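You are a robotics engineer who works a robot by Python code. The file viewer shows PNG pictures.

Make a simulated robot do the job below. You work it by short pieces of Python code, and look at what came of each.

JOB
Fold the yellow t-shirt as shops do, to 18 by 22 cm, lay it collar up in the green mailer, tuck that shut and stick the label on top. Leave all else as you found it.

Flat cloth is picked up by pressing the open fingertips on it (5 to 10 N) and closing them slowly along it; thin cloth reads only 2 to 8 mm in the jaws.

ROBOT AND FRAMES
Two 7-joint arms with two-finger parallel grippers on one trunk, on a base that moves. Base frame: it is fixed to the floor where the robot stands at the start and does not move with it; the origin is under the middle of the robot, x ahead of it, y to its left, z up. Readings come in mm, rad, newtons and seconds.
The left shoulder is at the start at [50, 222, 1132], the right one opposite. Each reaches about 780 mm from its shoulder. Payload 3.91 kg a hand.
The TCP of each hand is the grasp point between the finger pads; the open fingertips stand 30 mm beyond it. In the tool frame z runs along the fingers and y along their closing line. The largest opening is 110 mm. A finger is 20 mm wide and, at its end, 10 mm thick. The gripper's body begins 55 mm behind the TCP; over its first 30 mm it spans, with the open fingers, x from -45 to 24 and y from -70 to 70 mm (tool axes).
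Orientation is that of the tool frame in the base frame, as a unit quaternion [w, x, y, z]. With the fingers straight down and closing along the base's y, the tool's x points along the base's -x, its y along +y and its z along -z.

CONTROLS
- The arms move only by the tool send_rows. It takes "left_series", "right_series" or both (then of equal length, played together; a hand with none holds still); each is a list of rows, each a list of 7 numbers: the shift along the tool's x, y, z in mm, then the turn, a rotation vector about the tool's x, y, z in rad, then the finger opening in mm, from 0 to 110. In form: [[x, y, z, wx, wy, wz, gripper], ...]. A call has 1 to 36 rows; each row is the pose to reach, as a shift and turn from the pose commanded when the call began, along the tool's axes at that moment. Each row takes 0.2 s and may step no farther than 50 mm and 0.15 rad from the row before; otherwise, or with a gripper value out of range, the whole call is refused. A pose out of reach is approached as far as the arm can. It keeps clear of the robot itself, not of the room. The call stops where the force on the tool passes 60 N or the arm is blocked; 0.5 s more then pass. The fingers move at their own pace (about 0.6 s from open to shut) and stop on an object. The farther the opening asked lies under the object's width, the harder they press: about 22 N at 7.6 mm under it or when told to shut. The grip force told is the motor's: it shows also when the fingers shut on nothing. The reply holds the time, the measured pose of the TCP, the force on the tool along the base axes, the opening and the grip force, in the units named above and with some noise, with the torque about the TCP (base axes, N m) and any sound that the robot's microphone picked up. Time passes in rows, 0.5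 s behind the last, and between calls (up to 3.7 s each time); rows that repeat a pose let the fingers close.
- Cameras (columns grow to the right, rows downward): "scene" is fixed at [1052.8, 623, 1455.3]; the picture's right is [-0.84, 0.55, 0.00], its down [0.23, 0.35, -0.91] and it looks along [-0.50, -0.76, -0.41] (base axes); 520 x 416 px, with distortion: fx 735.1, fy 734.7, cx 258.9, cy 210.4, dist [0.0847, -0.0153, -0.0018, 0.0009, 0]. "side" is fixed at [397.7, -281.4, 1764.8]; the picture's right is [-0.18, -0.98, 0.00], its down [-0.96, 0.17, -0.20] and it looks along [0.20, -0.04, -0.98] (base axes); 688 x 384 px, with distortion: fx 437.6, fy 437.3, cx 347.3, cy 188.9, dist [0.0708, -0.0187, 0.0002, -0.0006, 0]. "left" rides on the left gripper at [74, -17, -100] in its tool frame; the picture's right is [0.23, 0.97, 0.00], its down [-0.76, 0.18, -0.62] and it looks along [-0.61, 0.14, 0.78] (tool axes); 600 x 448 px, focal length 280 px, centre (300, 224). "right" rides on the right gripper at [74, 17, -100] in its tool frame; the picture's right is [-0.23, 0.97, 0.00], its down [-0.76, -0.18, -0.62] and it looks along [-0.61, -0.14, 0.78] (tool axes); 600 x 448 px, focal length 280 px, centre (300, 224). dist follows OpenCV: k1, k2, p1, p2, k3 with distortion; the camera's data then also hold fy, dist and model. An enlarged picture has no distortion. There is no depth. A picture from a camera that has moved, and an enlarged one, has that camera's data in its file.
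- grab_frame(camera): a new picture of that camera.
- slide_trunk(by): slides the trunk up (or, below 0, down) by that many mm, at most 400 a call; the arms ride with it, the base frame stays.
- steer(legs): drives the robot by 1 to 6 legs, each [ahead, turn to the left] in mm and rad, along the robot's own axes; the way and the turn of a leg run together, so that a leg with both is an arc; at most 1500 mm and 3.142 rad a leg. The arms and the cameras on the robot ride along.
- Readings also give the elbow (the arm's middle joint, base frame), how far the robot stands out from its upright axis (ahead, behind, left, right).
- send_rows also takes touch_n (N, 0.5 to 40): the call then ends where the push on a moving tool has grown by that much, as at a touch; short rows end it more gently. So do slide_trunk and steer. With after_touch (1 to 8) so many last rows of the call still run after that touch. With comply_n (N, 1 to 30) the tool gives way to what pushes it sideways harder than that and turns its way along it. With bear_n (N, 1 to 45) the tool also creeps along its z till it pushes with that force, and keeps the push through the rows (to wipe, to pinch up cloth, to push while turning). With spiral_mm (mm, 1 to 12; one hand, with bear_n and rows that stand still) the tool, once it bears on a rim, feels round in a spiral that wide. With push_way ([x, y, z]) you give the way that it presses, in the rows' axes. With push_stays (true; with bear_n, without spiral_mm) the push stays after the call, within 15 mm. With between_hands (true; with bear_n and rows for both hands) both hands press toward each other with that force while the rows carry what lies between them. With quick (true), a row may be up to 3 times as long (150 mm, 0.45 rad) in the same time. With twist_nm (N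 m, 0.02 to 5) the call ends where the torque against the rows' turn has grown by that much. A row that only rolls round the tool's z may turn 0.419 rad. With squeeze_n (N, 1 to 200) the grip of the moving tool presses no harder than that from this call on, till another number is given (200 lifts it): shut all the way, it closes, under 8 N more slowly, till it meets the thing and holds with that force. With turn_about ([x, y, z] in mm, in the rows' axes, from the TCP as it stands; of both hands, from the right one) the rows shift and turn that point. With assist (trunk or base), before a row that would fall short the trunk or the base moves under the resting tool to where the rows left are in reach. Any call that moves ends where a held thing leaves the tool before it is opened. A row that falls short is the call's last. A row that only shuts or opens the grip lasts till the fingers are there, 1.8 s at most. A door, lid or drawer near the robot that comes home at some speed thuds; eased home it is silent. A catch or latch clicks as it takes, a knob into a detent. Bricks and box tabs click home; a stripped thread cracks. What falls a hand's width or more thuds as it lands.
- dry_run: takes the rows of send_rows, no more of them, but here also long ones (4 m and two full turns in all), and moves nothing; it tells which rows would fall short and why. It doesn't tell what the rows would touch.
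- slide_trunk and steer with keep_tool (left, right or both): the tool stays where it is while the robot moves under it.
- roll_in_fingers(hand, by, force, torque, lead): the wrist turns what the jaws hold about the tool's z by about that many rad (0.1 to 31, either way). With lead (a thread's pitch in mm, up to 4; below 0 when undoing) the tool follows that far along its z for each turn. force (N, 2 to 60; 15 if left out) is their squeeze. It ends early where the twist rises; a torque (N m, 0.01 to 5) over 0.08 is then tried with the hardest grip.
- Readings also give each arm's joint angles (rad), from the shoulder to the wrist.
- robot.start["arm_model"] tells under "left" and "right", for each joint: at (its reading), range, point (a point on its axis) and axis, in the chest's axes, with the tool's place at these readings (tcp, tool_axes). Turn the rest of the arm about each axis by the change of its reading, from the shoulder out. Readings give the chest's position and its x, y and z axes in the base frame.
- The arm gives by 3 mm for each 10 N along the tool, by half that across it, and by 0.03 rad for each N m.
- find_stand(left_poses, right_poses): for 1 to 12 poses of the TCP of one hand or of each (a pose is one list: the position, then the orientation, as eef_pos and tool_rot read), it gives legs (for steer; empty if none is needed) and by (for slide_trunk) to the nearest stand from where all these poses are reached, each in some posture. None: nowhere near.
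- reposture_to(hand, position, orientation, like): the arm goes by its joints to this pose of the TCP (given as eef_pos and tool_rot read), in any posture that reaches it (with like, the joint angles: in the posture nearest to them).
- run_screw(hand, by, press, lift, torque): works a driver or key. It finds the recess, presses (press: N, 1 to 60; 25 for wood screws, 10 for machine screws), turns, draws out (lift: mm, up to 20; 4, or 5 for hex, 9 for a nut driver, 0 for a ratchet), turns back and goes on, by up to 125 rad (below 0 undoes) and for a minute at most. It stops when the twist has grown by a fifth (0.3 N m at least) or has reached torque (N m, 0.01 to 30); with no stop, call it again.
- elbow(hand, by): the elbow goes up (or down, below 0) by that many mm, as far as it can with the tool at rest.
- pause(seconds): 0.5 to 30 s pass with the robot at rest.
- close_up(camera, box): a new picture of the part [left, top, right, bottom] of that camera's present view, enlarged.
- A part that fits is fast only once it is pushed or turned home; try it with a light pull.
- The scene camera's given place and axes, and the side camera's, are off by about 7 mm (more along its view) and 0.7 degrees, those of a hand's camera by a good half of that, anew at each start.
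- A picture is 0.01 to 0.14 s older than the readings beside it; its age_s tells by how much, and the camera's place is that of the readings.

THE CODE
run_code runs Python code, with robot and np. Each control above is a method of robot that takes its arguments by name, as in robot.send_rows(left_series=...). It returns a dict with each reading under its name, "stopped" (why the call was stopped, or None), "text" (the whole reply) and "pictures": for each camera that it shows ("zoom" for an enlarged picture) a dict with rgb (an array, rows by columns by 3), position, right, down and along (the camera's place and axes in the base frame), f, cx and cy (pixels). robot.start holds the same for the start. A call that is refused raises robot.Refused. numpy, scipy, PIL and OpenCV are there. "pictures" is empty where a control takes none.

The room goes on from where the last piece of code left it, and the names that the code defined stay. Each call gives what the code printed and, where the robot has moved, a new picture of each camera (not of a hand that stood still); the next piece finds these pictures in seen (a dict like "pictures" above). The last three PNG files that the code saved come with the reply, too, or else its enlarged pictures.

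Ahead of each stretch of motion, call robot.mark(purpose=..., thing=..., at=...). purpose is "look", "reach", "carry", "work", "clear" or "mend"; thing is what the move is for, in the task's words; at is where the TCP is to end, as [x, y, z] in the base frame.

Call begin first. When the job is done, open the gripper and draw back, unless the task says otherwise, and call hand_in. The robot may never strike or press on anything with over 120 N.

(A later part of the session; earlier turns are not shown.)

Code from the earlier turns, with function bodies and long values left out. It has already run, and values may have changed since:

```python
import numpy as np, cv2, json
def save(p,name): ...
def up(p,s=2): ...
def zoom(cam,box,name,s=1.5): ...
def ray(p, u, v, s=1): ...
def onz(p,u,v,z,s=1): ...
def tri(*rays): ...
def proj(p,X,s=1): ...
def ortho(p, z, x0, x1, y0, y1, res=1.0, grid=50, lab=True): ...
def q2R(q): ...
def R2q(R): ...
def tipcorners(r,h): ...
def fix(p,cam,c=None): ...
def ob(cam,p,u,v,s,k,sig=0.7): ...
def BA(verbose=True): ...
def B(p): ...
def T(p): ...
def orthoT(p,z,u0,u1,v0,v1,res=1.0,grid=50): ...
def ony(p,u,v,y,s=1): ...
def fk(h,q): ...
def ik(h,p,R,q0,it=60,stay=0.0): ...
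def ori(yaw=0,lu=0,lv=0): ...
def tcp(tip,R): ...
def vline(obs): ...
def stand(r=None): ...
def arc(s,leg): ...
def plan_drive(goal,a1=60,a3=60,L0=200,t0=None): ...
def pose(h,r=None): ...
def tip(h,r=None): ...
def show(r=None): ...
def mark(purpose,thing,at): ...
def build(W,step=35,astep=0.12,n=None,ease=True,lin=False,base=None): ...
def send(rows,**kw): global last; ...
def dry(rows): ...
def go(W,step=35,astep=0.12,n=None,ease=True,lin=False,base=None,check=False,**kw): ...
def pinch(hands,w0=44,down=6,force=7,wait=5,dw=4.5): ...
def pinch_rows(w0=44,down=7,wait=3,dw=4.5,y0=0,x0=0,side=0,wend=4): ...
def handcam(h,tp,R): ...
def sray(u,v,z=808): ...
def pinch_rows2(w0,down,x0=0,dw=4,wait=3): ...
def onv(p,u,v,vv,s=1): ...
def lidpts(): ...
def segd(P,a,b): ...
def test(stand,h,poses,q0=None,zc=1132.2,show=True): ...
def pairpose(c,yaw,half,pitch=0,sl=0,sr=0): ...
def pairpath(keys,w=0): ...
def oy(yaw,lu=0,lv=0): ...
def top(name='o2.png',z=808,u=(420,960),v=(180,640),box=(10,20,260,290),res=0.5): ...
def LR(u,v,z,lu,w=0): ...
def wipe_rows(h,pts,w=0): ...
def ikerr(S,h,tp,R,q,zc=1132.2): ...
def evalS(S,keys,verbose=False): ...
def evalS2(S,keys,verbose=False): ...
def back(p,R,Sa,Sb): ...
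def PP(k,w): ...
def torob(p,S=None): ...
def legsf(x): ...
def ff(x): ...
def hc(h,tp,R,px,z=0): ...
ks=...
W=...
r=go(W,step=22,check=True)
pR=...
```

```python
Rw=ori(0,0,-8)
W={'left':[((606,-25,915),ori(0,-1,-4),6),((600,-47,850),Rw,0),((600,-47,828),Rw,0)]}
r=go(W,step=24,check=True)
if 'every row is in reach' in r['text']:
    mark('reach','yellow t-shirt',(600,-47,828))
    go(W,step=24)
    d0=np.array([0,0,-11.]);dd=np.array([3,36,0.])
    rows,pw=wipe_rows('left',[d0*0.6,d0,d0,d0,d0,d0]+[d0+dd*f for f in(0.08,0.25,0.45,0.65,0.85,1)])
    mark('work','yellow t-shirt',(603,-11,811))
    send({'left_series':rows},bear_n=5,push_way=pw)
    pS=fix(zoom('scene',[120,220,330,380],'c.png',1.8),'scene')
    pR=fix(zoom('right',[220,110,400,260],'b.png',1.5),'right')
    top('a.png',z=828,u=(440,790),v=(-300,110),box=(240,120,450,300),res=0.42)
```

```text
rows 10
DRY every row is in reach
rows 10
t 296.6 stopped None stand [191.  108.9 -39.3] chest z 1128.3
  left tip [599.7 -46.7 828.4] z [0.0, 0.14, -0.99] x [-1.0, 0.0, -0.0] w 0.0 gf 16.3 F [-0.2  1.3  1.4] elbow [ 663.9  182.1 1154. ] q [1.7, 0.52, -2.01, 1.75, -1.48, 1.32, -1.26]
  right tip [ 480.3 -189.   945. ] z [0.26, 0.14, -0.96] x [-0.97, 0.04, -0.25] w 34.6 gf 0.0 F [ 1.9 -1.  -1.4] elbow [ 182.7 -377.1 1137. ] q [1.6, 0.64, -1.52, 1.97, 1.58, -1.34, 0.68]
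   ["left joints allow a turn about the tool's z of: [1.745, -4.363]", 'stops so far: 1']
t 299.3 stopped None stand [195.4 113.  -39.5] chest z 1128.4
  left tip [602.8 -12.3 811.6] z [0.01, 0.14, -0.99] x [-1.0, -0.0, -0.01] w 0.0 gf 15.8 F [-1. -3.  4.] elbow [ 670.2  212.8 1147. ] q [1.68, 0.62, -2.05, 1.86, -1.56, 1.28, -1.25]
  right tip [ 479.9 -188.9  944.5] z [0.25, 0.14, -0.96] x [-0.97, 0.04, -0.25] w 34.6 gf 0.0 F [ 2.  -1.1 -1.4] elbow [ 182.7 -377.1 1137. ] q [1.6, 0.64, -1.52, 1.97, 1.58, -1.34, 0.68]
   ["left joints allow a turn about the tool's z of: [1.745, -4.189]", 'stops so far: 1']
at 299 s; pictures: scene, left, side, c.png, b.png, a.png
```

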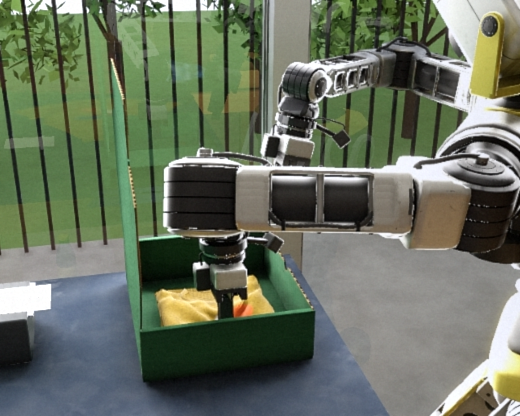

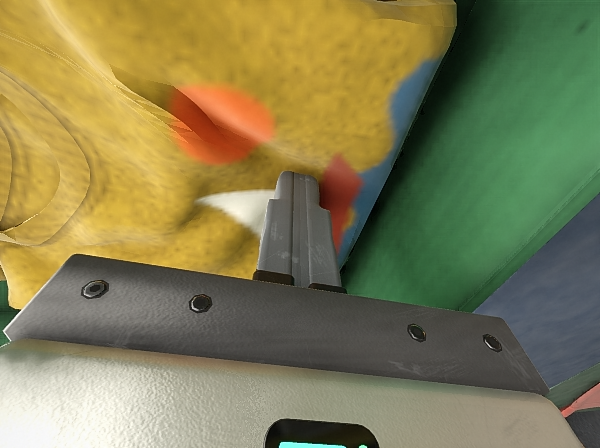

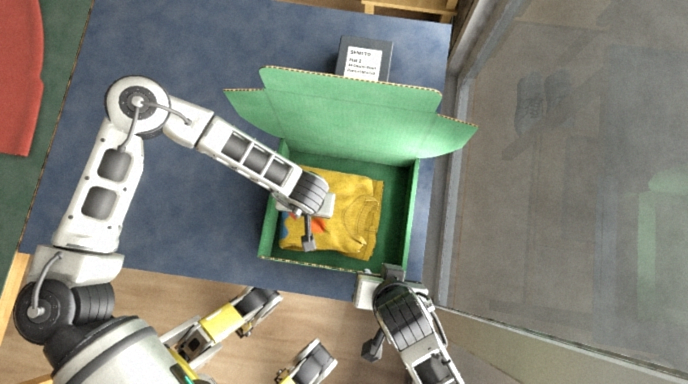

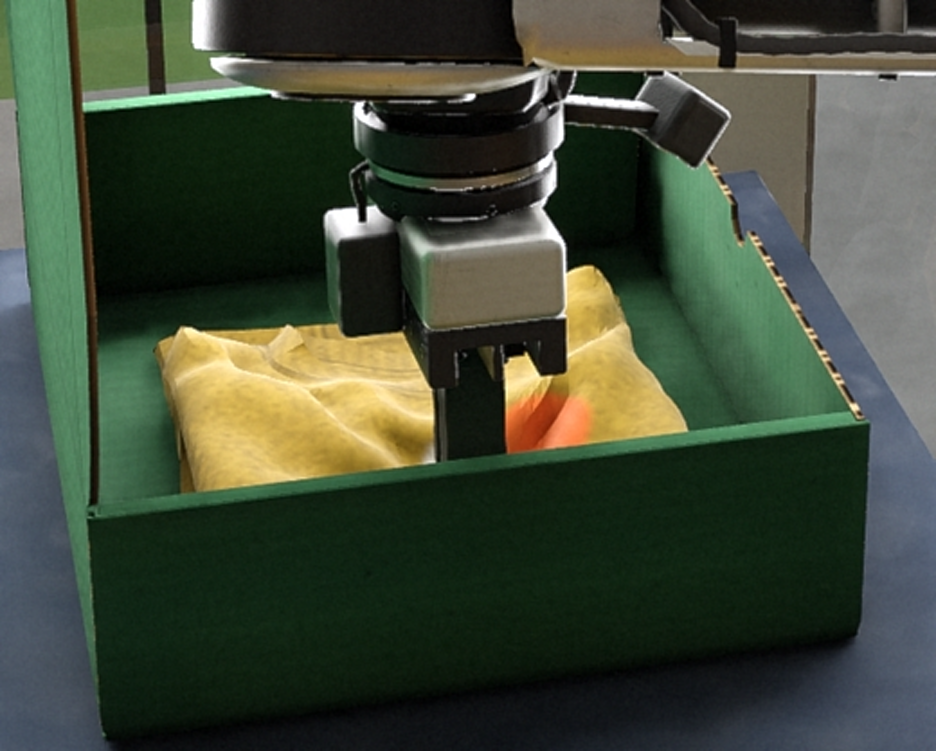

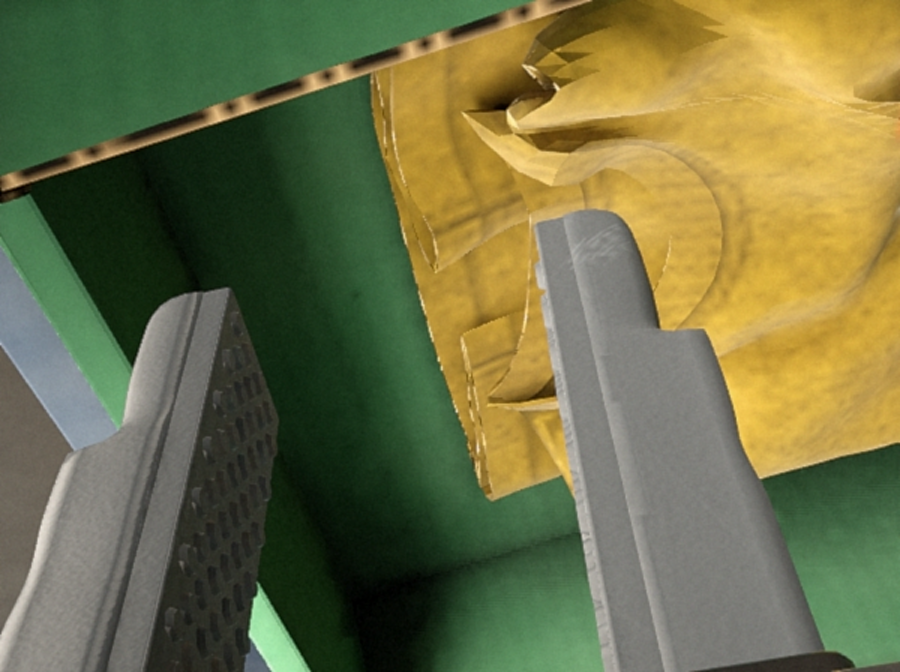

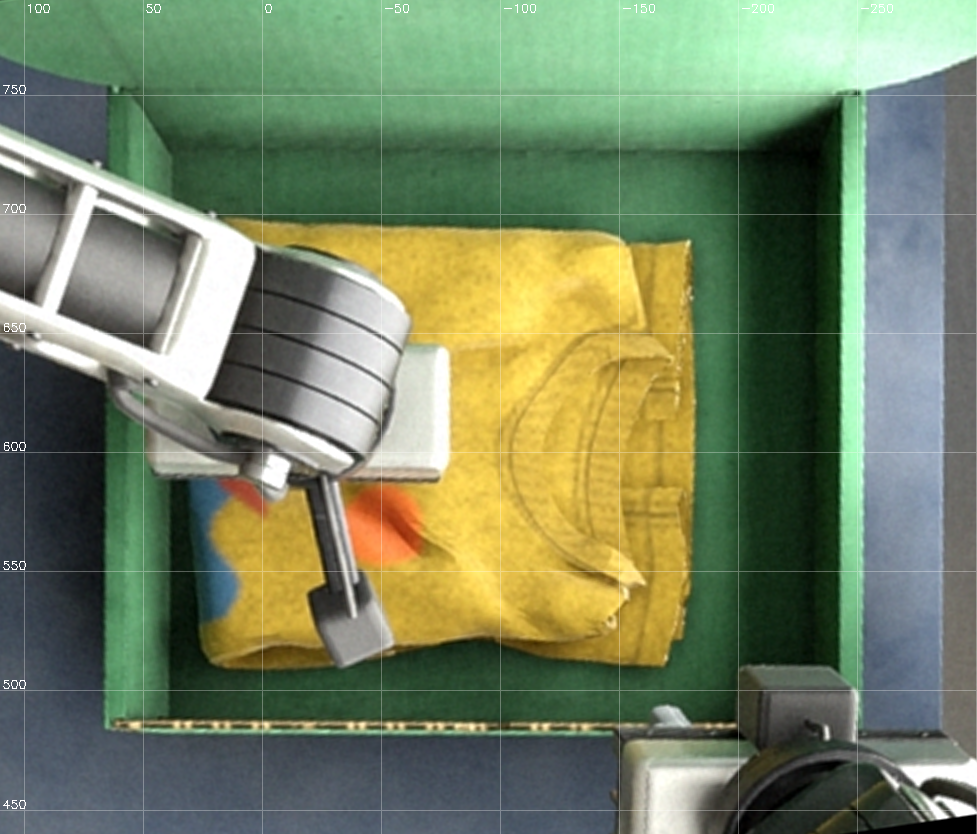

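```python
pD=fix(zoom('side',[335,165,405,265],'a.png',1.5),'side')
oS=pD['position']
def sr(u,v,z):
    d=B([u,v,z])-oS;return oS,d/np.linalg.norm(d)
for nm,a,b in [('far sh corner',ray(pS,183,328,1.8),sr(688,-153,828)),('near sh',ray(pS,585,268,1.8),sr(530,-147,828)),('far rib',ray(pS,292,326,1.8),sr(640,-171,828)),('hem far',ray(pS,158,341,1.8),sr(688,-180,828)),
   ('near rib',ray(pR,464,112,1.5),sr(544,-161,828)),('near flap corner',ray(pR,436,270,1.5),sr(585,-176,828)),('far flap corner',ray(pR,463,335,1.5),sr(614,-175,828)),('near sh2',ray(pR,527,68,1.5),sr(528,-147,828)),('far rib2',ray(pR,490,403,1.5),sr(640,-171,828))]:
    X,e=tri(a,b);print(nm,T(X).round(),e)
```

```text
far sh corner [ 687. -153.  833.] [0.2, 0.2]
near sh [ 530. -147.  842.] [1.4, 1.4]
far rib [ 642. -172.  818.] [0.4, 0.4]
hem far [ 693. -181.  812.] [1.0, 1.0]
near rib [ 545. -163.  819.] [1.2, 1.2]
near flap corner [ 586. -178.  819.] [1.3, 1.3]
far flap corner [ 616. -176.  813.] [0.5, 0.5]
near sh2 [ 528. -149.  834.] [2.0, 2.0]
far rib2 [ 642. -173.  816.] [1.5, 1.5]
at 299 s; pictures: a.png
```

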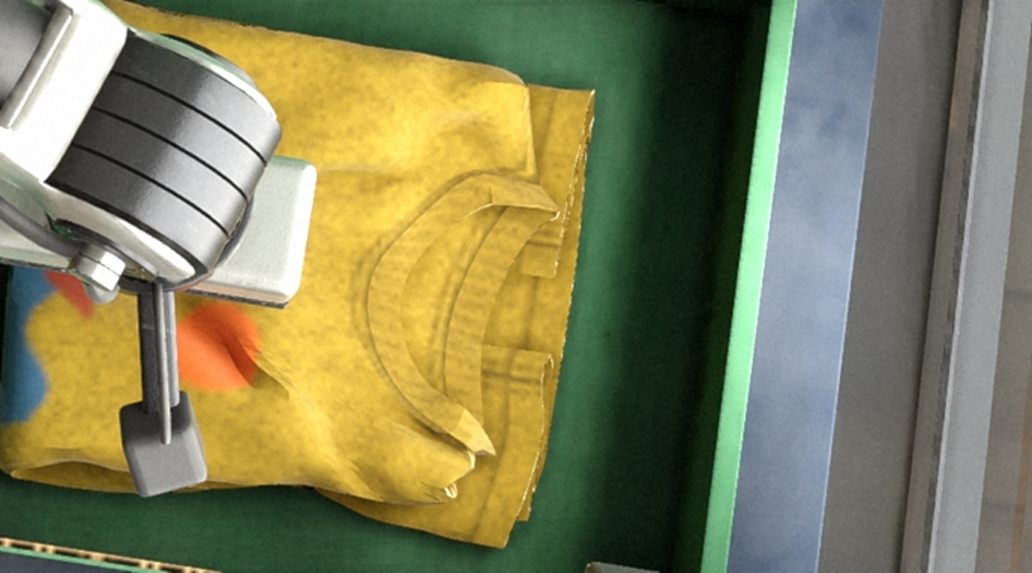

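```python
Ra,Rb=ori(0,-1,-6),ori(0,-14,-6)
W={'left':[((604,-16,835),ori(0,0,-8),8),((630,-75,872),ori(0,0,-7),34),((664,-145,858),Ra,48),((668,-148,817.5),Ra,48)],
   'right':[((490,-182,938),ori(0,-15,-8),40),((515,-160,912),ori(0,-15,-7),46),((531,-143,865),Rb,48),((533,-141,822),Rb,48)]}
r=go(W,step=22,check=True)
if 'every row is in reach' in r['text']:
    mark('reach','yellow t-shirt',(668,-148,817))
    go(W,step=22)
    rows=[[0,0,0,0,0,0,w] for w in (40,32,24,16,8,0,0)]
    send({'left_series':rows,'right_series':rows})
    pL=fix(zoom('left',[190,50,430,230],'b.png',1.5),'left')
    pS=fix(zoom('scene',[120,220,330,380],'c.png',1.8),'scene')
    top('a.png',z=828,u=(440,790),v=(-300,110),box=(240,120,450,300),res=0.42)
```

```text
rows 13
DRY every row is in reach
rows 13
t 302.3 stopped None stand [195.3 113.1 -39.5] chest z 1128.7
  left tip [ 667.9 -146.6  814.9] z [0.01, 0.11, -0.99] x [-1.0, 0.01, -0.01] w 48.0 gf 0.1 F [-1.9  1.5  1.7] elbow [ 634.  103. 1120.] q [1.56, 0.24, -1.92, 1.1, -1.43, 1.37, -1.61]
  right tip [ 533.7 -141.9  821.8] z [0.25, 0.1, -0.96] x [-0.97, 0.02, -0.25] w 46.6 gf 0.0 F [ 0.4 -0.1 -0.5] elbow [ 254.1 -338.7 1079. ] q [1.4, 0.36, -1.69, 1.75, 1.29, -1.18, 0.76]
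   ["left joints allow a turn about the tool's z of: [1.396, -4.712]", "right joints allow a turn about the tool's z of: [2.967, -3.84]", 'stops so far: 1']
t 305.1 stopped None stand [195.3 113.1 -39.5] chest z 1128.6
  left tip [ 668.1 -146.6  815.8] z [0.01, 0.11, -0.99] x [-1.0, 0.01, -0.01] w 3.6 gf 20.1 F [-1.   0.8  0.1] elbow [ 634.3  102.1 1120. ] q [1.57, 0.24, -1.92, 1.1, -1.43, 1.37, -1.62]
  right tip [ 533.4 -141.8  822.2] z [0.25, 0.1, -0.96] x [-0.97, 0.02, -0.25] w 3.8 gf 16.7 F [ 0.5  0.2 -0.1] elbow [ 254.1 -338.7 1079. ] q [1.4, 0.36, -1.69, 1.76, 1.28, -1.18, 0.76]
   ["left joints allow a turn about the tool's z of: [1.396, -4.712]", "right joints allow a turn about the tool's z of: [2.967, -3.84]", 'stops so far: 1']
at 305 s; pictures: scene, right, left, side, b.png, c.png, a.png
```

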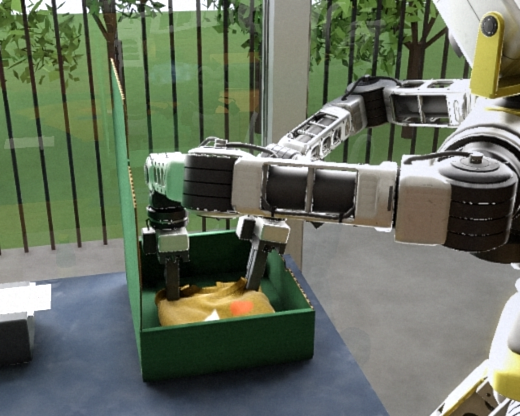

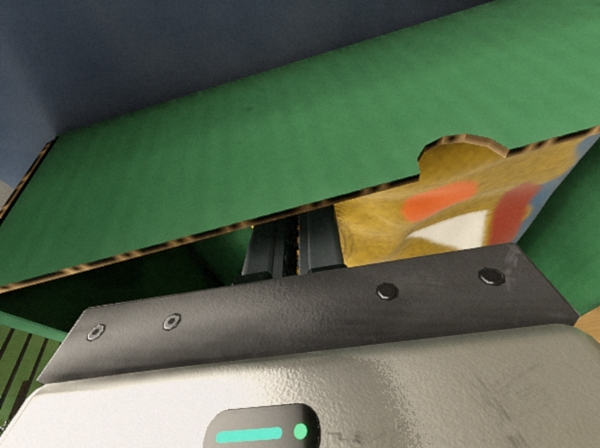

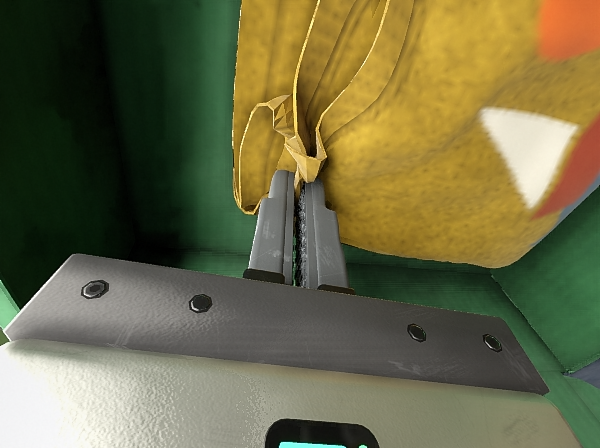

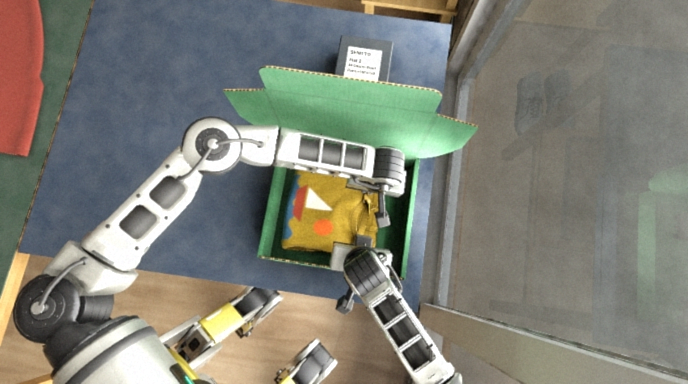

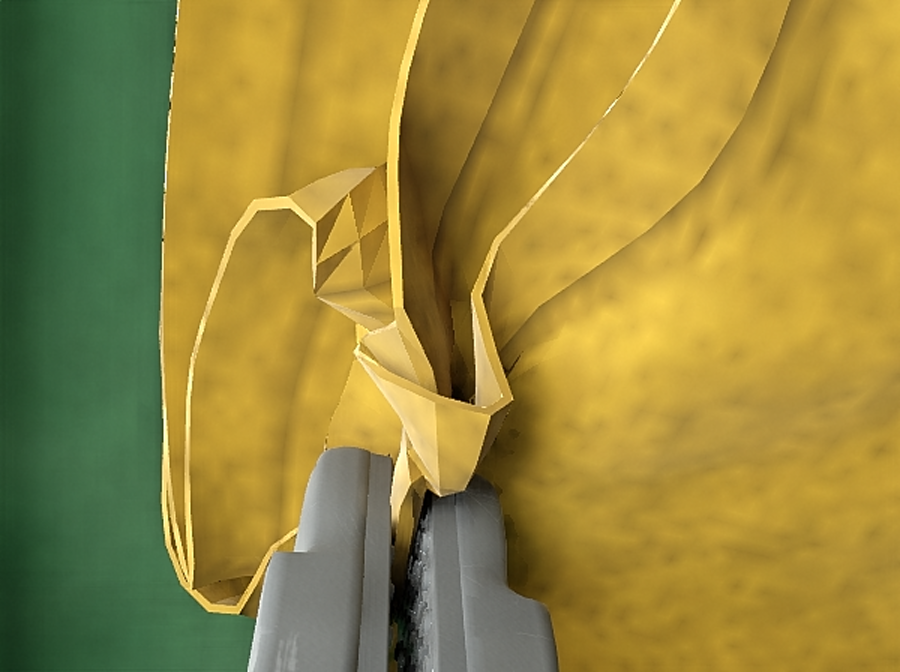

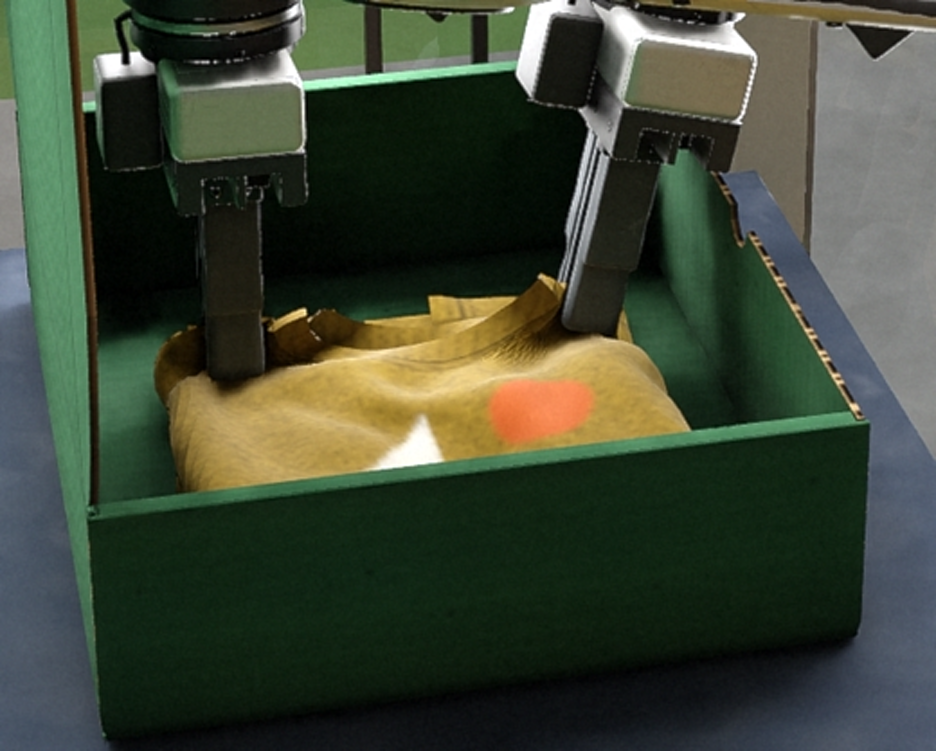

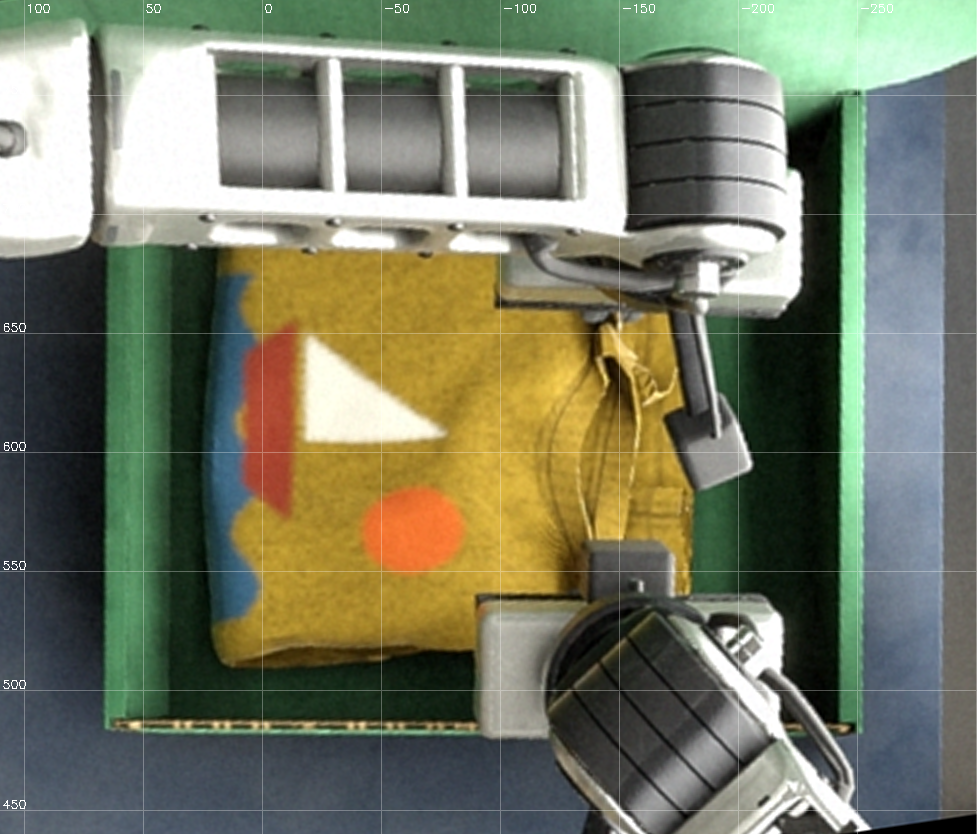

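```python
W={'left':[((668,-150,830),ori(0,-1,-10),0),((667,-164,838),ori(0,-1,-16),0),((666,-178,840),ori(0,-1,-20),0)],
   'right':[((533,-146,834),ori(0,-14,-10),0),((533,-162,841),ori(0,-14,-16),0),((532,-178,843),ori(0,-14,-20),0)]}
r=go(W,step=8,check=True)
if 'every row is in reach' in r['text']:
    mark('work','yellow t-shirt',(666,-178,840))
    go(W,step=8)
    pL=fix(zoom('left',[150,20,450,244],'b.png',1.5),'left')
    pS=fix(zoom('scene',[120,220,330,380],'c.png',1.8),'scene')
    top('a.png',z=828,u=(440,790),v=(-300,110),box=(240,120,450,300),res=0.42)
```

```text
rows 9
DRY every row is in reach
rows 9
t 307.4 stopped None stand [195.3 113.1 -39.5] chest z 1128.6
  left tip [ 665.9 -177.7  839.4] z [0.02, 0.34, -0.94] x [-1.0, 0.0, -0.02] w 3.6 gf 19.4 F [ 0.1  0.1 -1.1] elbow [ 547.     8.6 1098. ] q [1.49, -0.2, -1.96, 0.36, -1.39, 1.69, -1.91]
  right tip [ 532.5 -177.5  842.9] z [0.24, 0.33, -0.91] x [-0.97, 0.08, -0.23] w 3.6 gf 16.9 F [ 0.6  0.8 -3.1] elbow [ 212.6 -359.4 1068. ] q [1.34, 0.51, -1.55, 1.65, 1.58, -1.13, 0.44]
   ["left joints allow a turn about the tool's z of: [1.047, -4.887]", "right joints allow a turn about the tool's z of: [2.443, -3.316]", 'stops so far: 1']
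at 307 s; pictures: scene, right, left, side, b.png, c.png, a.png
```

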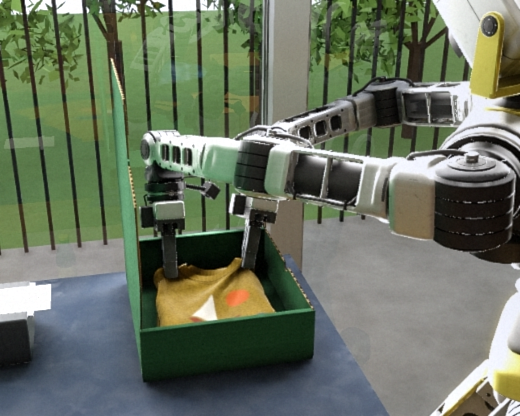

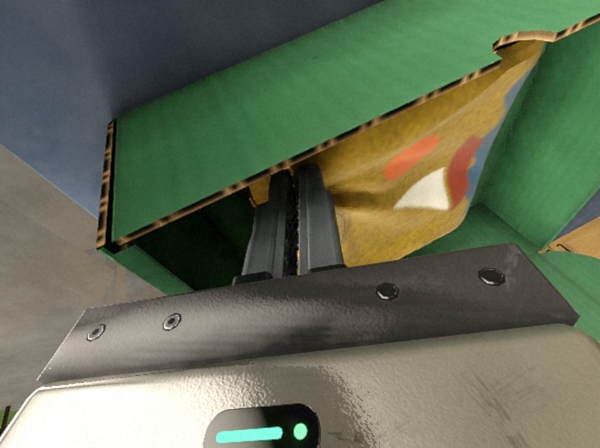

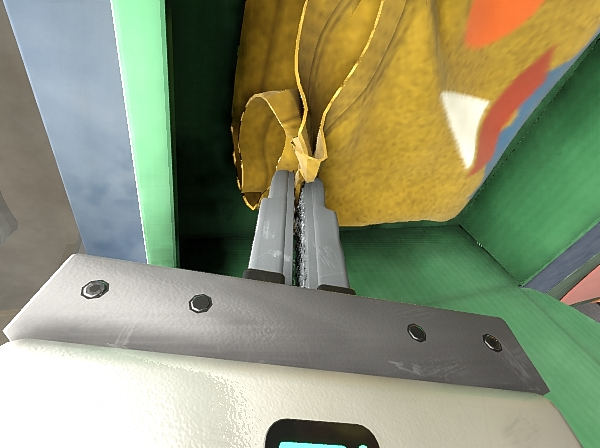

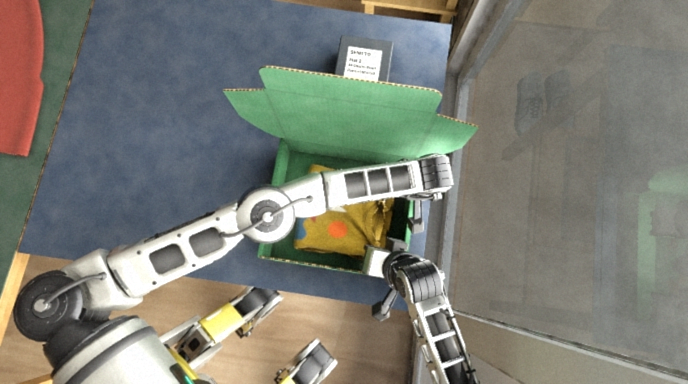

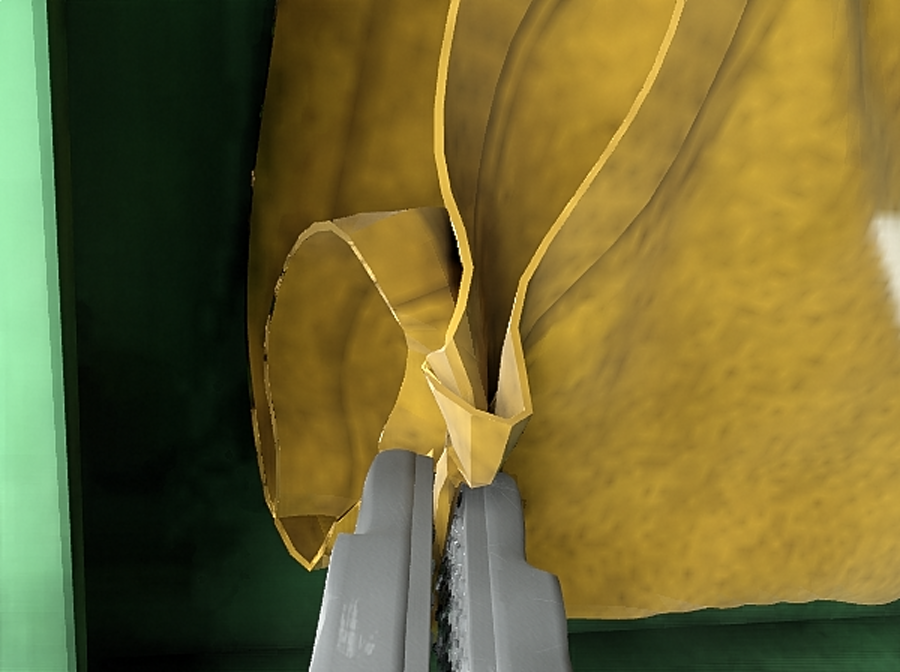

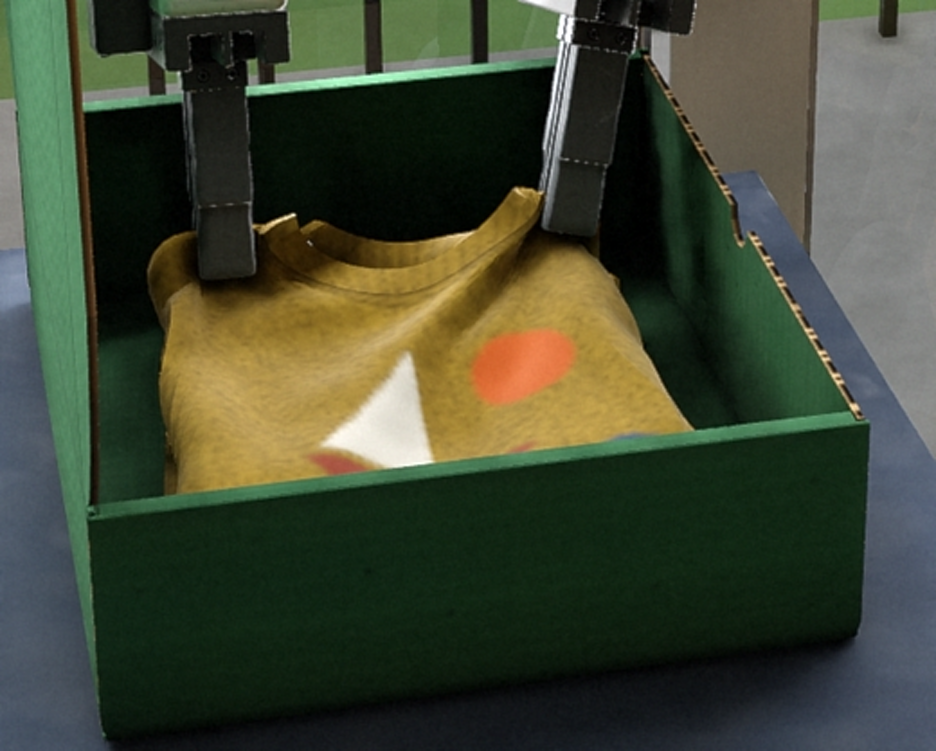

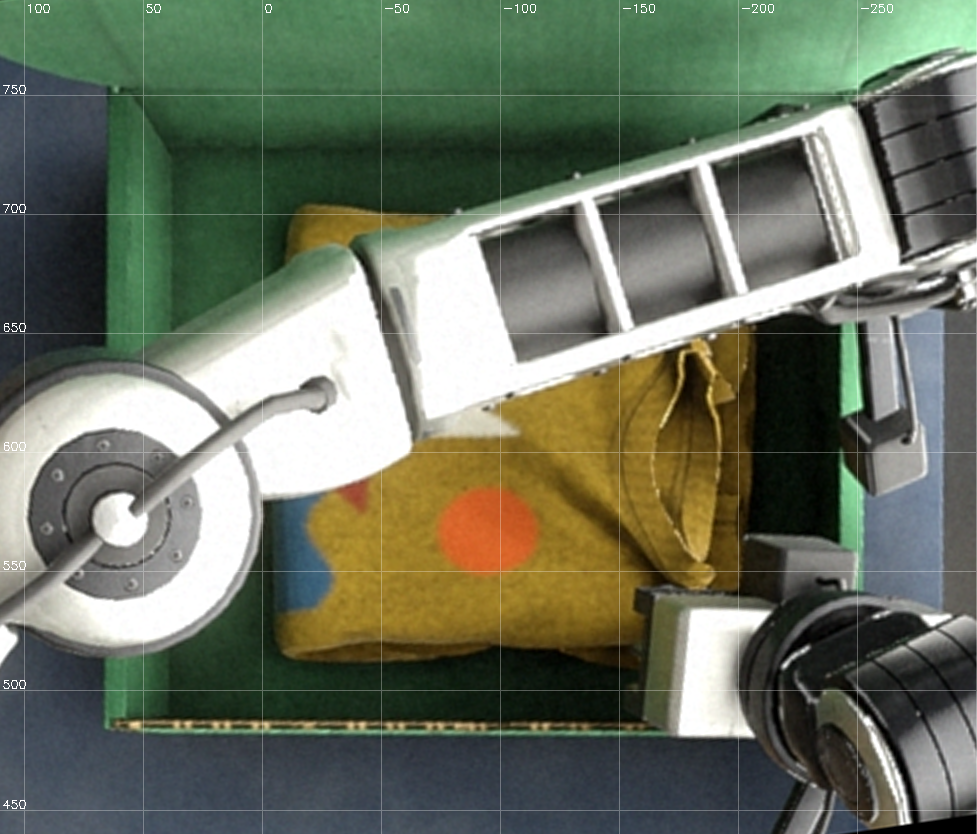

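```python
W={'left':[((666,-179,832),ori(0,-1,-17),0),((666,-181,831),ori(0,-1,-15),24),((666,-192,862),ori(0,-1,-13),26),((660,-185,910),ori(0,-1,-10),26),((640,-60,955),ori(0,-3,0),20),((625,45,965),ori(0,-5,5),10)],
   'right':[((532,-179,835),ori(0,-14,-17),0),((532,-181,834),ori(0,-14,-15),24),((529,-192,865),ori(0,-14,-13),26),((522,-192,912),ori(0,-14,-10),26),((500,-190,935),ori(0,-15,-9),26),((478,-190,945),ori(0,-15,-8),26)]}
r=go(W,step=22,check=True)
if 'every row is in reach' in r['text']:
    mark('clear','yellow t-shirt',(625,45,965))
    go(W,step=22)
    pS=fix(zoom('scene',[120,220,330,380],'c.png',1.8),'scene')
    pR=fix(zoom('right',[220,70,480,265],'b.png',1.5),'right')
    top('a.png',z=825,u=(440,790),v=(-300,110),box=(240,120,450,300),res=0.42)
```

```text
rows 18
DRY every row is in reach
rows 18
t 311.7 stopped None stand [195.4 113.  -39.5] chest z 1128.9
  left tip [625.3  45.1 965.9] z [0.09, -0.08, -0.99] x [-1.0, -0.01, -0.08] w 9.1 gf 0.0 F [-1.2 -0.3  0.2] elbow [ 648.6  349.2 1195. ] q [2.03, 1.06, -1.88, 2.2, -1.44, 1.45, -1.34]
  right tip [ 478.4 -191.   945. ] z [0.25, 0.14, -0.96] x [-0.97, 0.04, -0.25] w 25.7 gf 0.0 F [ 0.4 -1.   0.8] elbow [ 181.8 -377.4 1137. ] q [1.6, 0.64, -1.51, 1.98, 1.58, -1.35, 0.67]
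   ["left joints allow a turn about the tool's z of: [1.571, -4.363]", "right joints allow a turn about the tool's z of: [2.269, -3.665]", 'stops so far: 1']
at 312 s; pictures: scene, right, left, side, c.png, b.png, a.png
```

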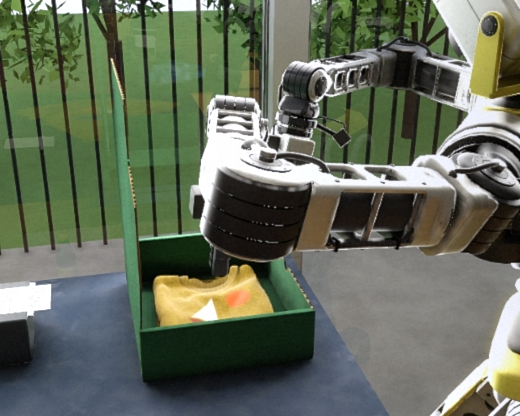

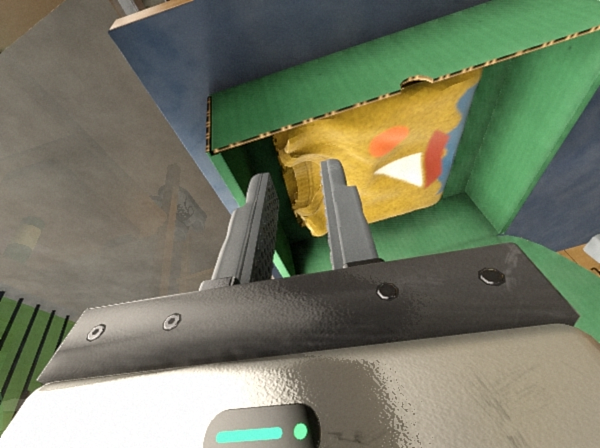

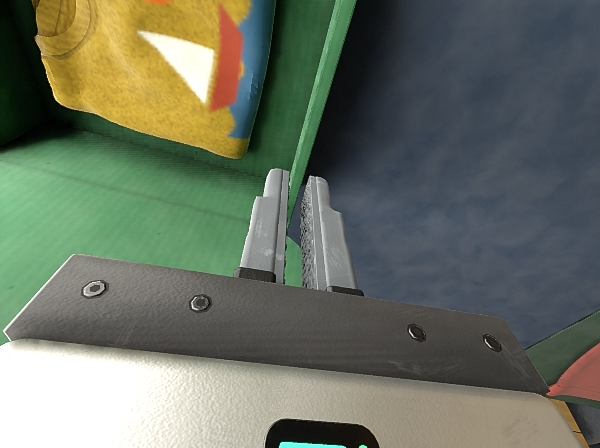

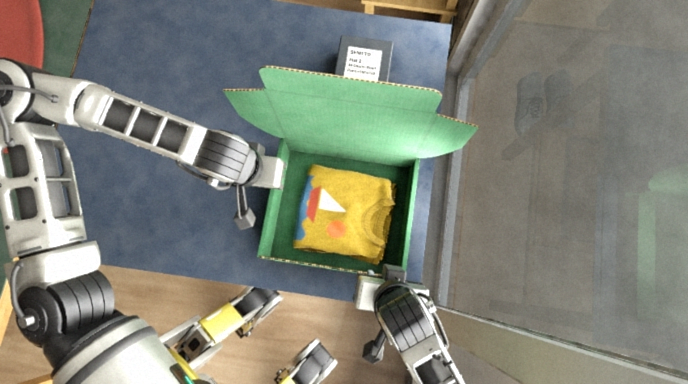

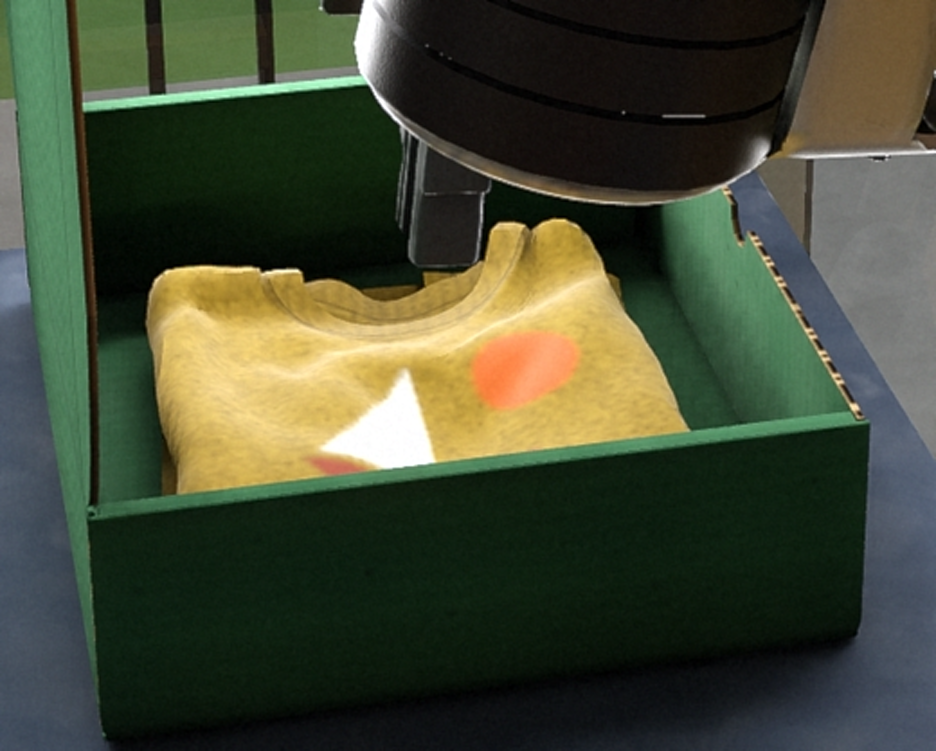

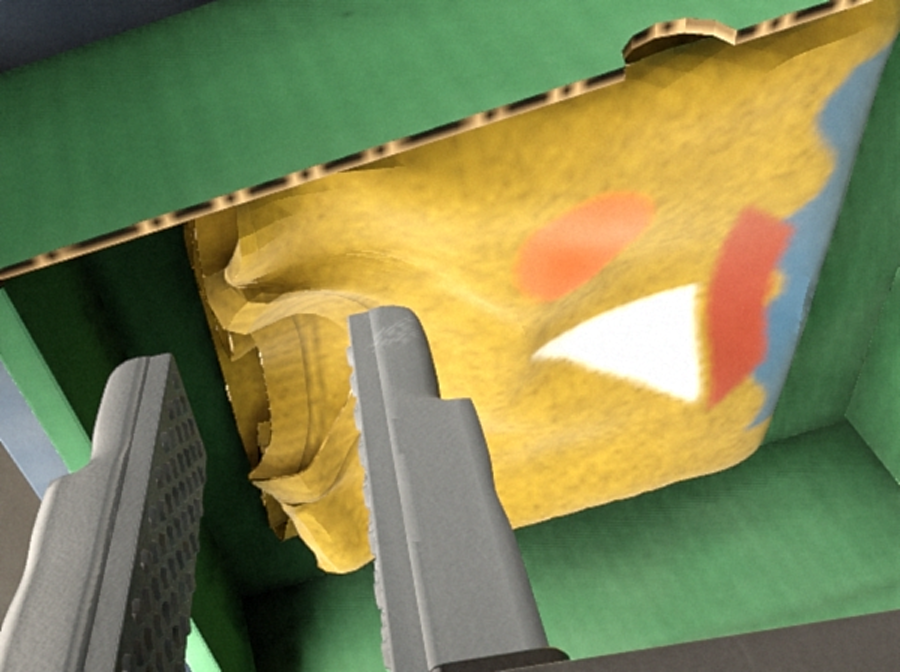

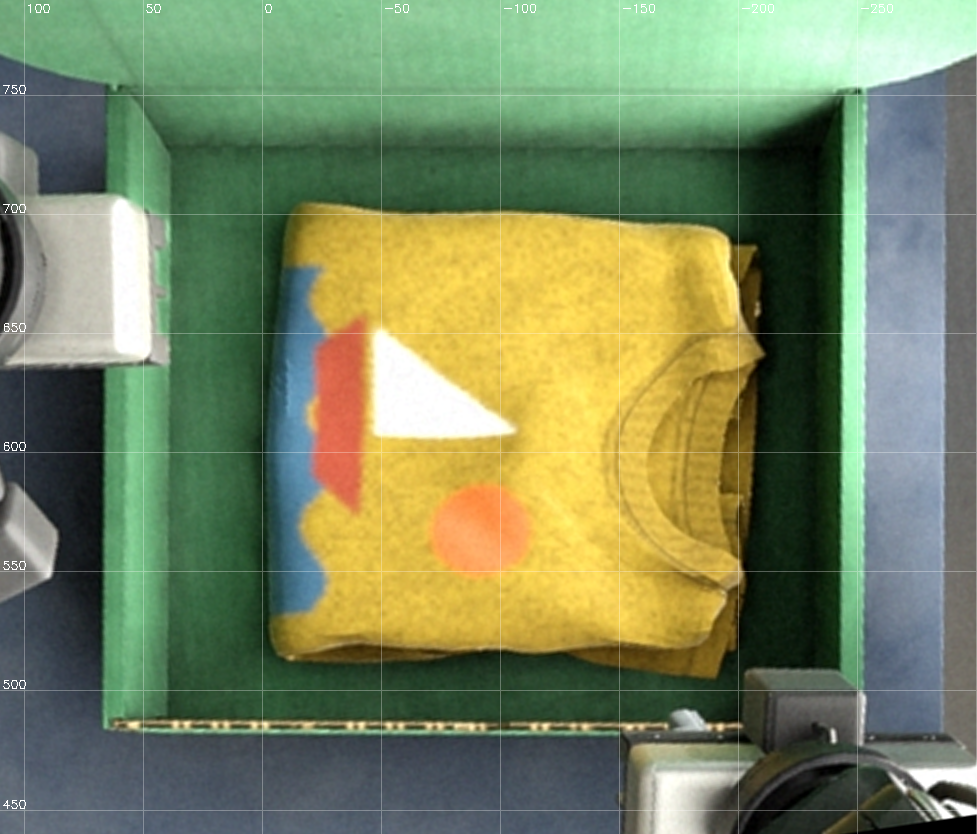

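```python
Rw=ori(0,0,-2)
W={'left':[((620,25,945),ori(0,-3,3),6),((612,-10,905),ori(0,-1,0),0),((608,-30,862),Rw,0),((608,-32,828),Rw,0)],
   'right':[((505,-185,950),ori(22,-12,-10),50),((560,-168,935),ori(60,-6,-14),85),((600,-150,895),ori(86,0,-17),108),((604,-142,858),ori(90,0,-17),108)]}
test(stand(),'right',[(w[0],w[1]) for w in W['right']]+[((604,-135,819),ori(90,0,-17)),((604,-200,817),ori(90,0,-5))])
r=go(W,step=22,check=True)
```

```text
right (505, -185, 950) err 0 0.00 [1.6, 0.55, -1.5, 1.82, 1.64, -1.37, 0.22] elbow [ 209.  -364.8 1140.3] lid clr 230
right (560, -168, 935) err 0 0.00 [1.55, 0.31, -1.49, 1.46, 1.72, -1.44, -0.58] elbow [ 270.3 -329.9 1128. ] lid clr 152
right (600, -150, 895) err 0 0.00 [1.48, 0.08, -1.5, 1.08, 1.74, -1.49, -1.2] elbow [ 319.4 -282.2 1105.3] lid clr 89
right (604, -142, 858) err 0 0.00 [1.41, 0.05, -1.53, 1.04, 1.71, -1.43, -1.29] elbow [ 323.7 -273.3 1086.5] lid clr 85
right (604, -135, 819) err 0 0.00 [1.35, 0.02, -1.56, 1.0, 1.67, -1.37, -1.32] elbow [ 325.4 -265.1 1066.9] lid clr 85
right (604, -200, 817) err 0 0.00 [1.41, 0.04, -1.65, 0.98, 1.57, -1.39, -1.33] elbow [ 324. -272. 1083.] lid clr 86
rows 17
DRY every row is in reach
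at 312 s; pictures: scene, side
```

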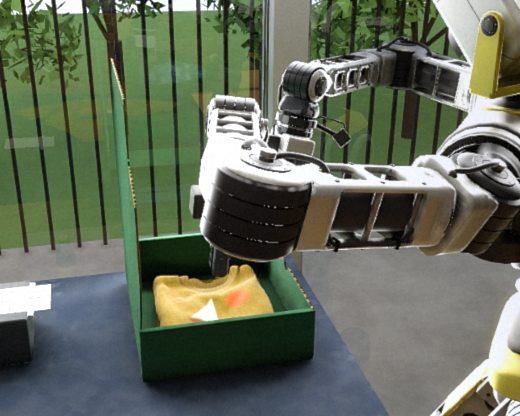

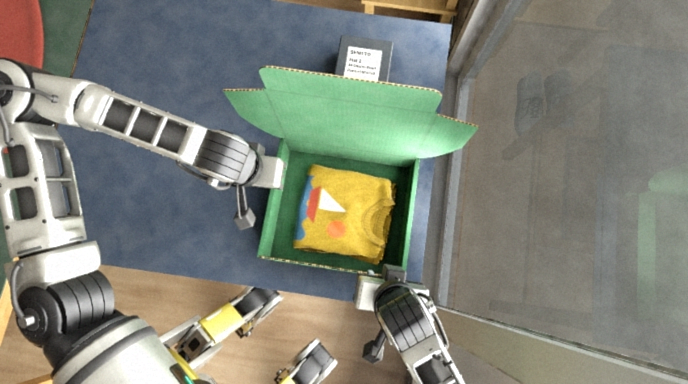

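```python
show()
print(stand())
top('a.png',z=825,u=(440,790),v=(-300,110),box=(240,120,450,300),res=0.42)
zoom('scene',[120,220,330,380],'b.png',1.8)
import inspect
print(W)
```

```text
t 311.7 stopped None stand [195.4 113.  -39.5] chest z 1128.9
  left tip [625.3  45.1 965.9] z [0.09, -0.08, -0.99] x [-1.0, -0.01, -0.08] w 9.1 gf 0.0 F [-1.2 -0.3  0.2] elbow [ 648.6  349.2 1195. ] q [2.03, 1.06, -1.88, 2.2, -1.44, 1.45, -1.34]
  right tip [ 478.4 -191.   945. ] z [0.25, 0.14, -0.96] x [-0.97, 0.04, -0.25] w 25.7 gf 0.0 F [ 0.4 -1.   0.8] elbow [ 181.8 -377.4 1137. ] q [1.6, 0.64, -1.51, 1.98, 1.58, -1.35, 0.67]
   ["left joints allow a turn about the tool's z of: [1.571, -4.363]", "right joints allow a turn about the tool's z of: [2.269, -3.665]", 'stops so far: 1']
(np.float64(195.36782022269952), np.float64(112.9597486781507), np.float64(-39.49899088285704))
{'left': [((620, 25, 945), array([[-1. ,  0. ,  0.1],
       [-0. ,  1. , -0.1],
       [-0.1, -0.1, -1. ]]), 6), ((612, -10, 905), array([[-1.,  0.,  0.],
       [ 0.,  1.,  0.],
       [-0.,  0., -1.]]), 0), ((608, -30, 862), array([[-1.,  0.,  0.],
       [ 0.,  1.,  0.],
       [ 0.,  0., -1.]]), 0), ((608, -32, 828), array([[-1.,  0.,  0.],
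       [ 0.,  1.,  0.],
       [ 0.,  0., -1.]]), 0)], 'right': [((505, -185, 950), array([[-0.9, -0.4,  0.2],
       [-0.3,  0.9,  0.2],
       [-0.3,  0.1, -1. ]]), 50), ((560, -168, 935), array([[-0.5, -0.9,  0.1],
       [-0.8,  0.5,  0.2],
       [-0.3,  0. , -1. ]]), 85), ((600, -150, 895), array([[-0.1, -1. ,  0. ],
       [-1. ,  0.1,  0.3],
       [-0.3,  0. , -1. ]]), 108), ((604, -142, 858), array([[-0. , -1. ,  0. ],
       [-1. ,  0. ,  0.3],
       [-0.3,  0. , -1. ]]), 108)]}
at 312 s; pictures: a.png, b.png
```

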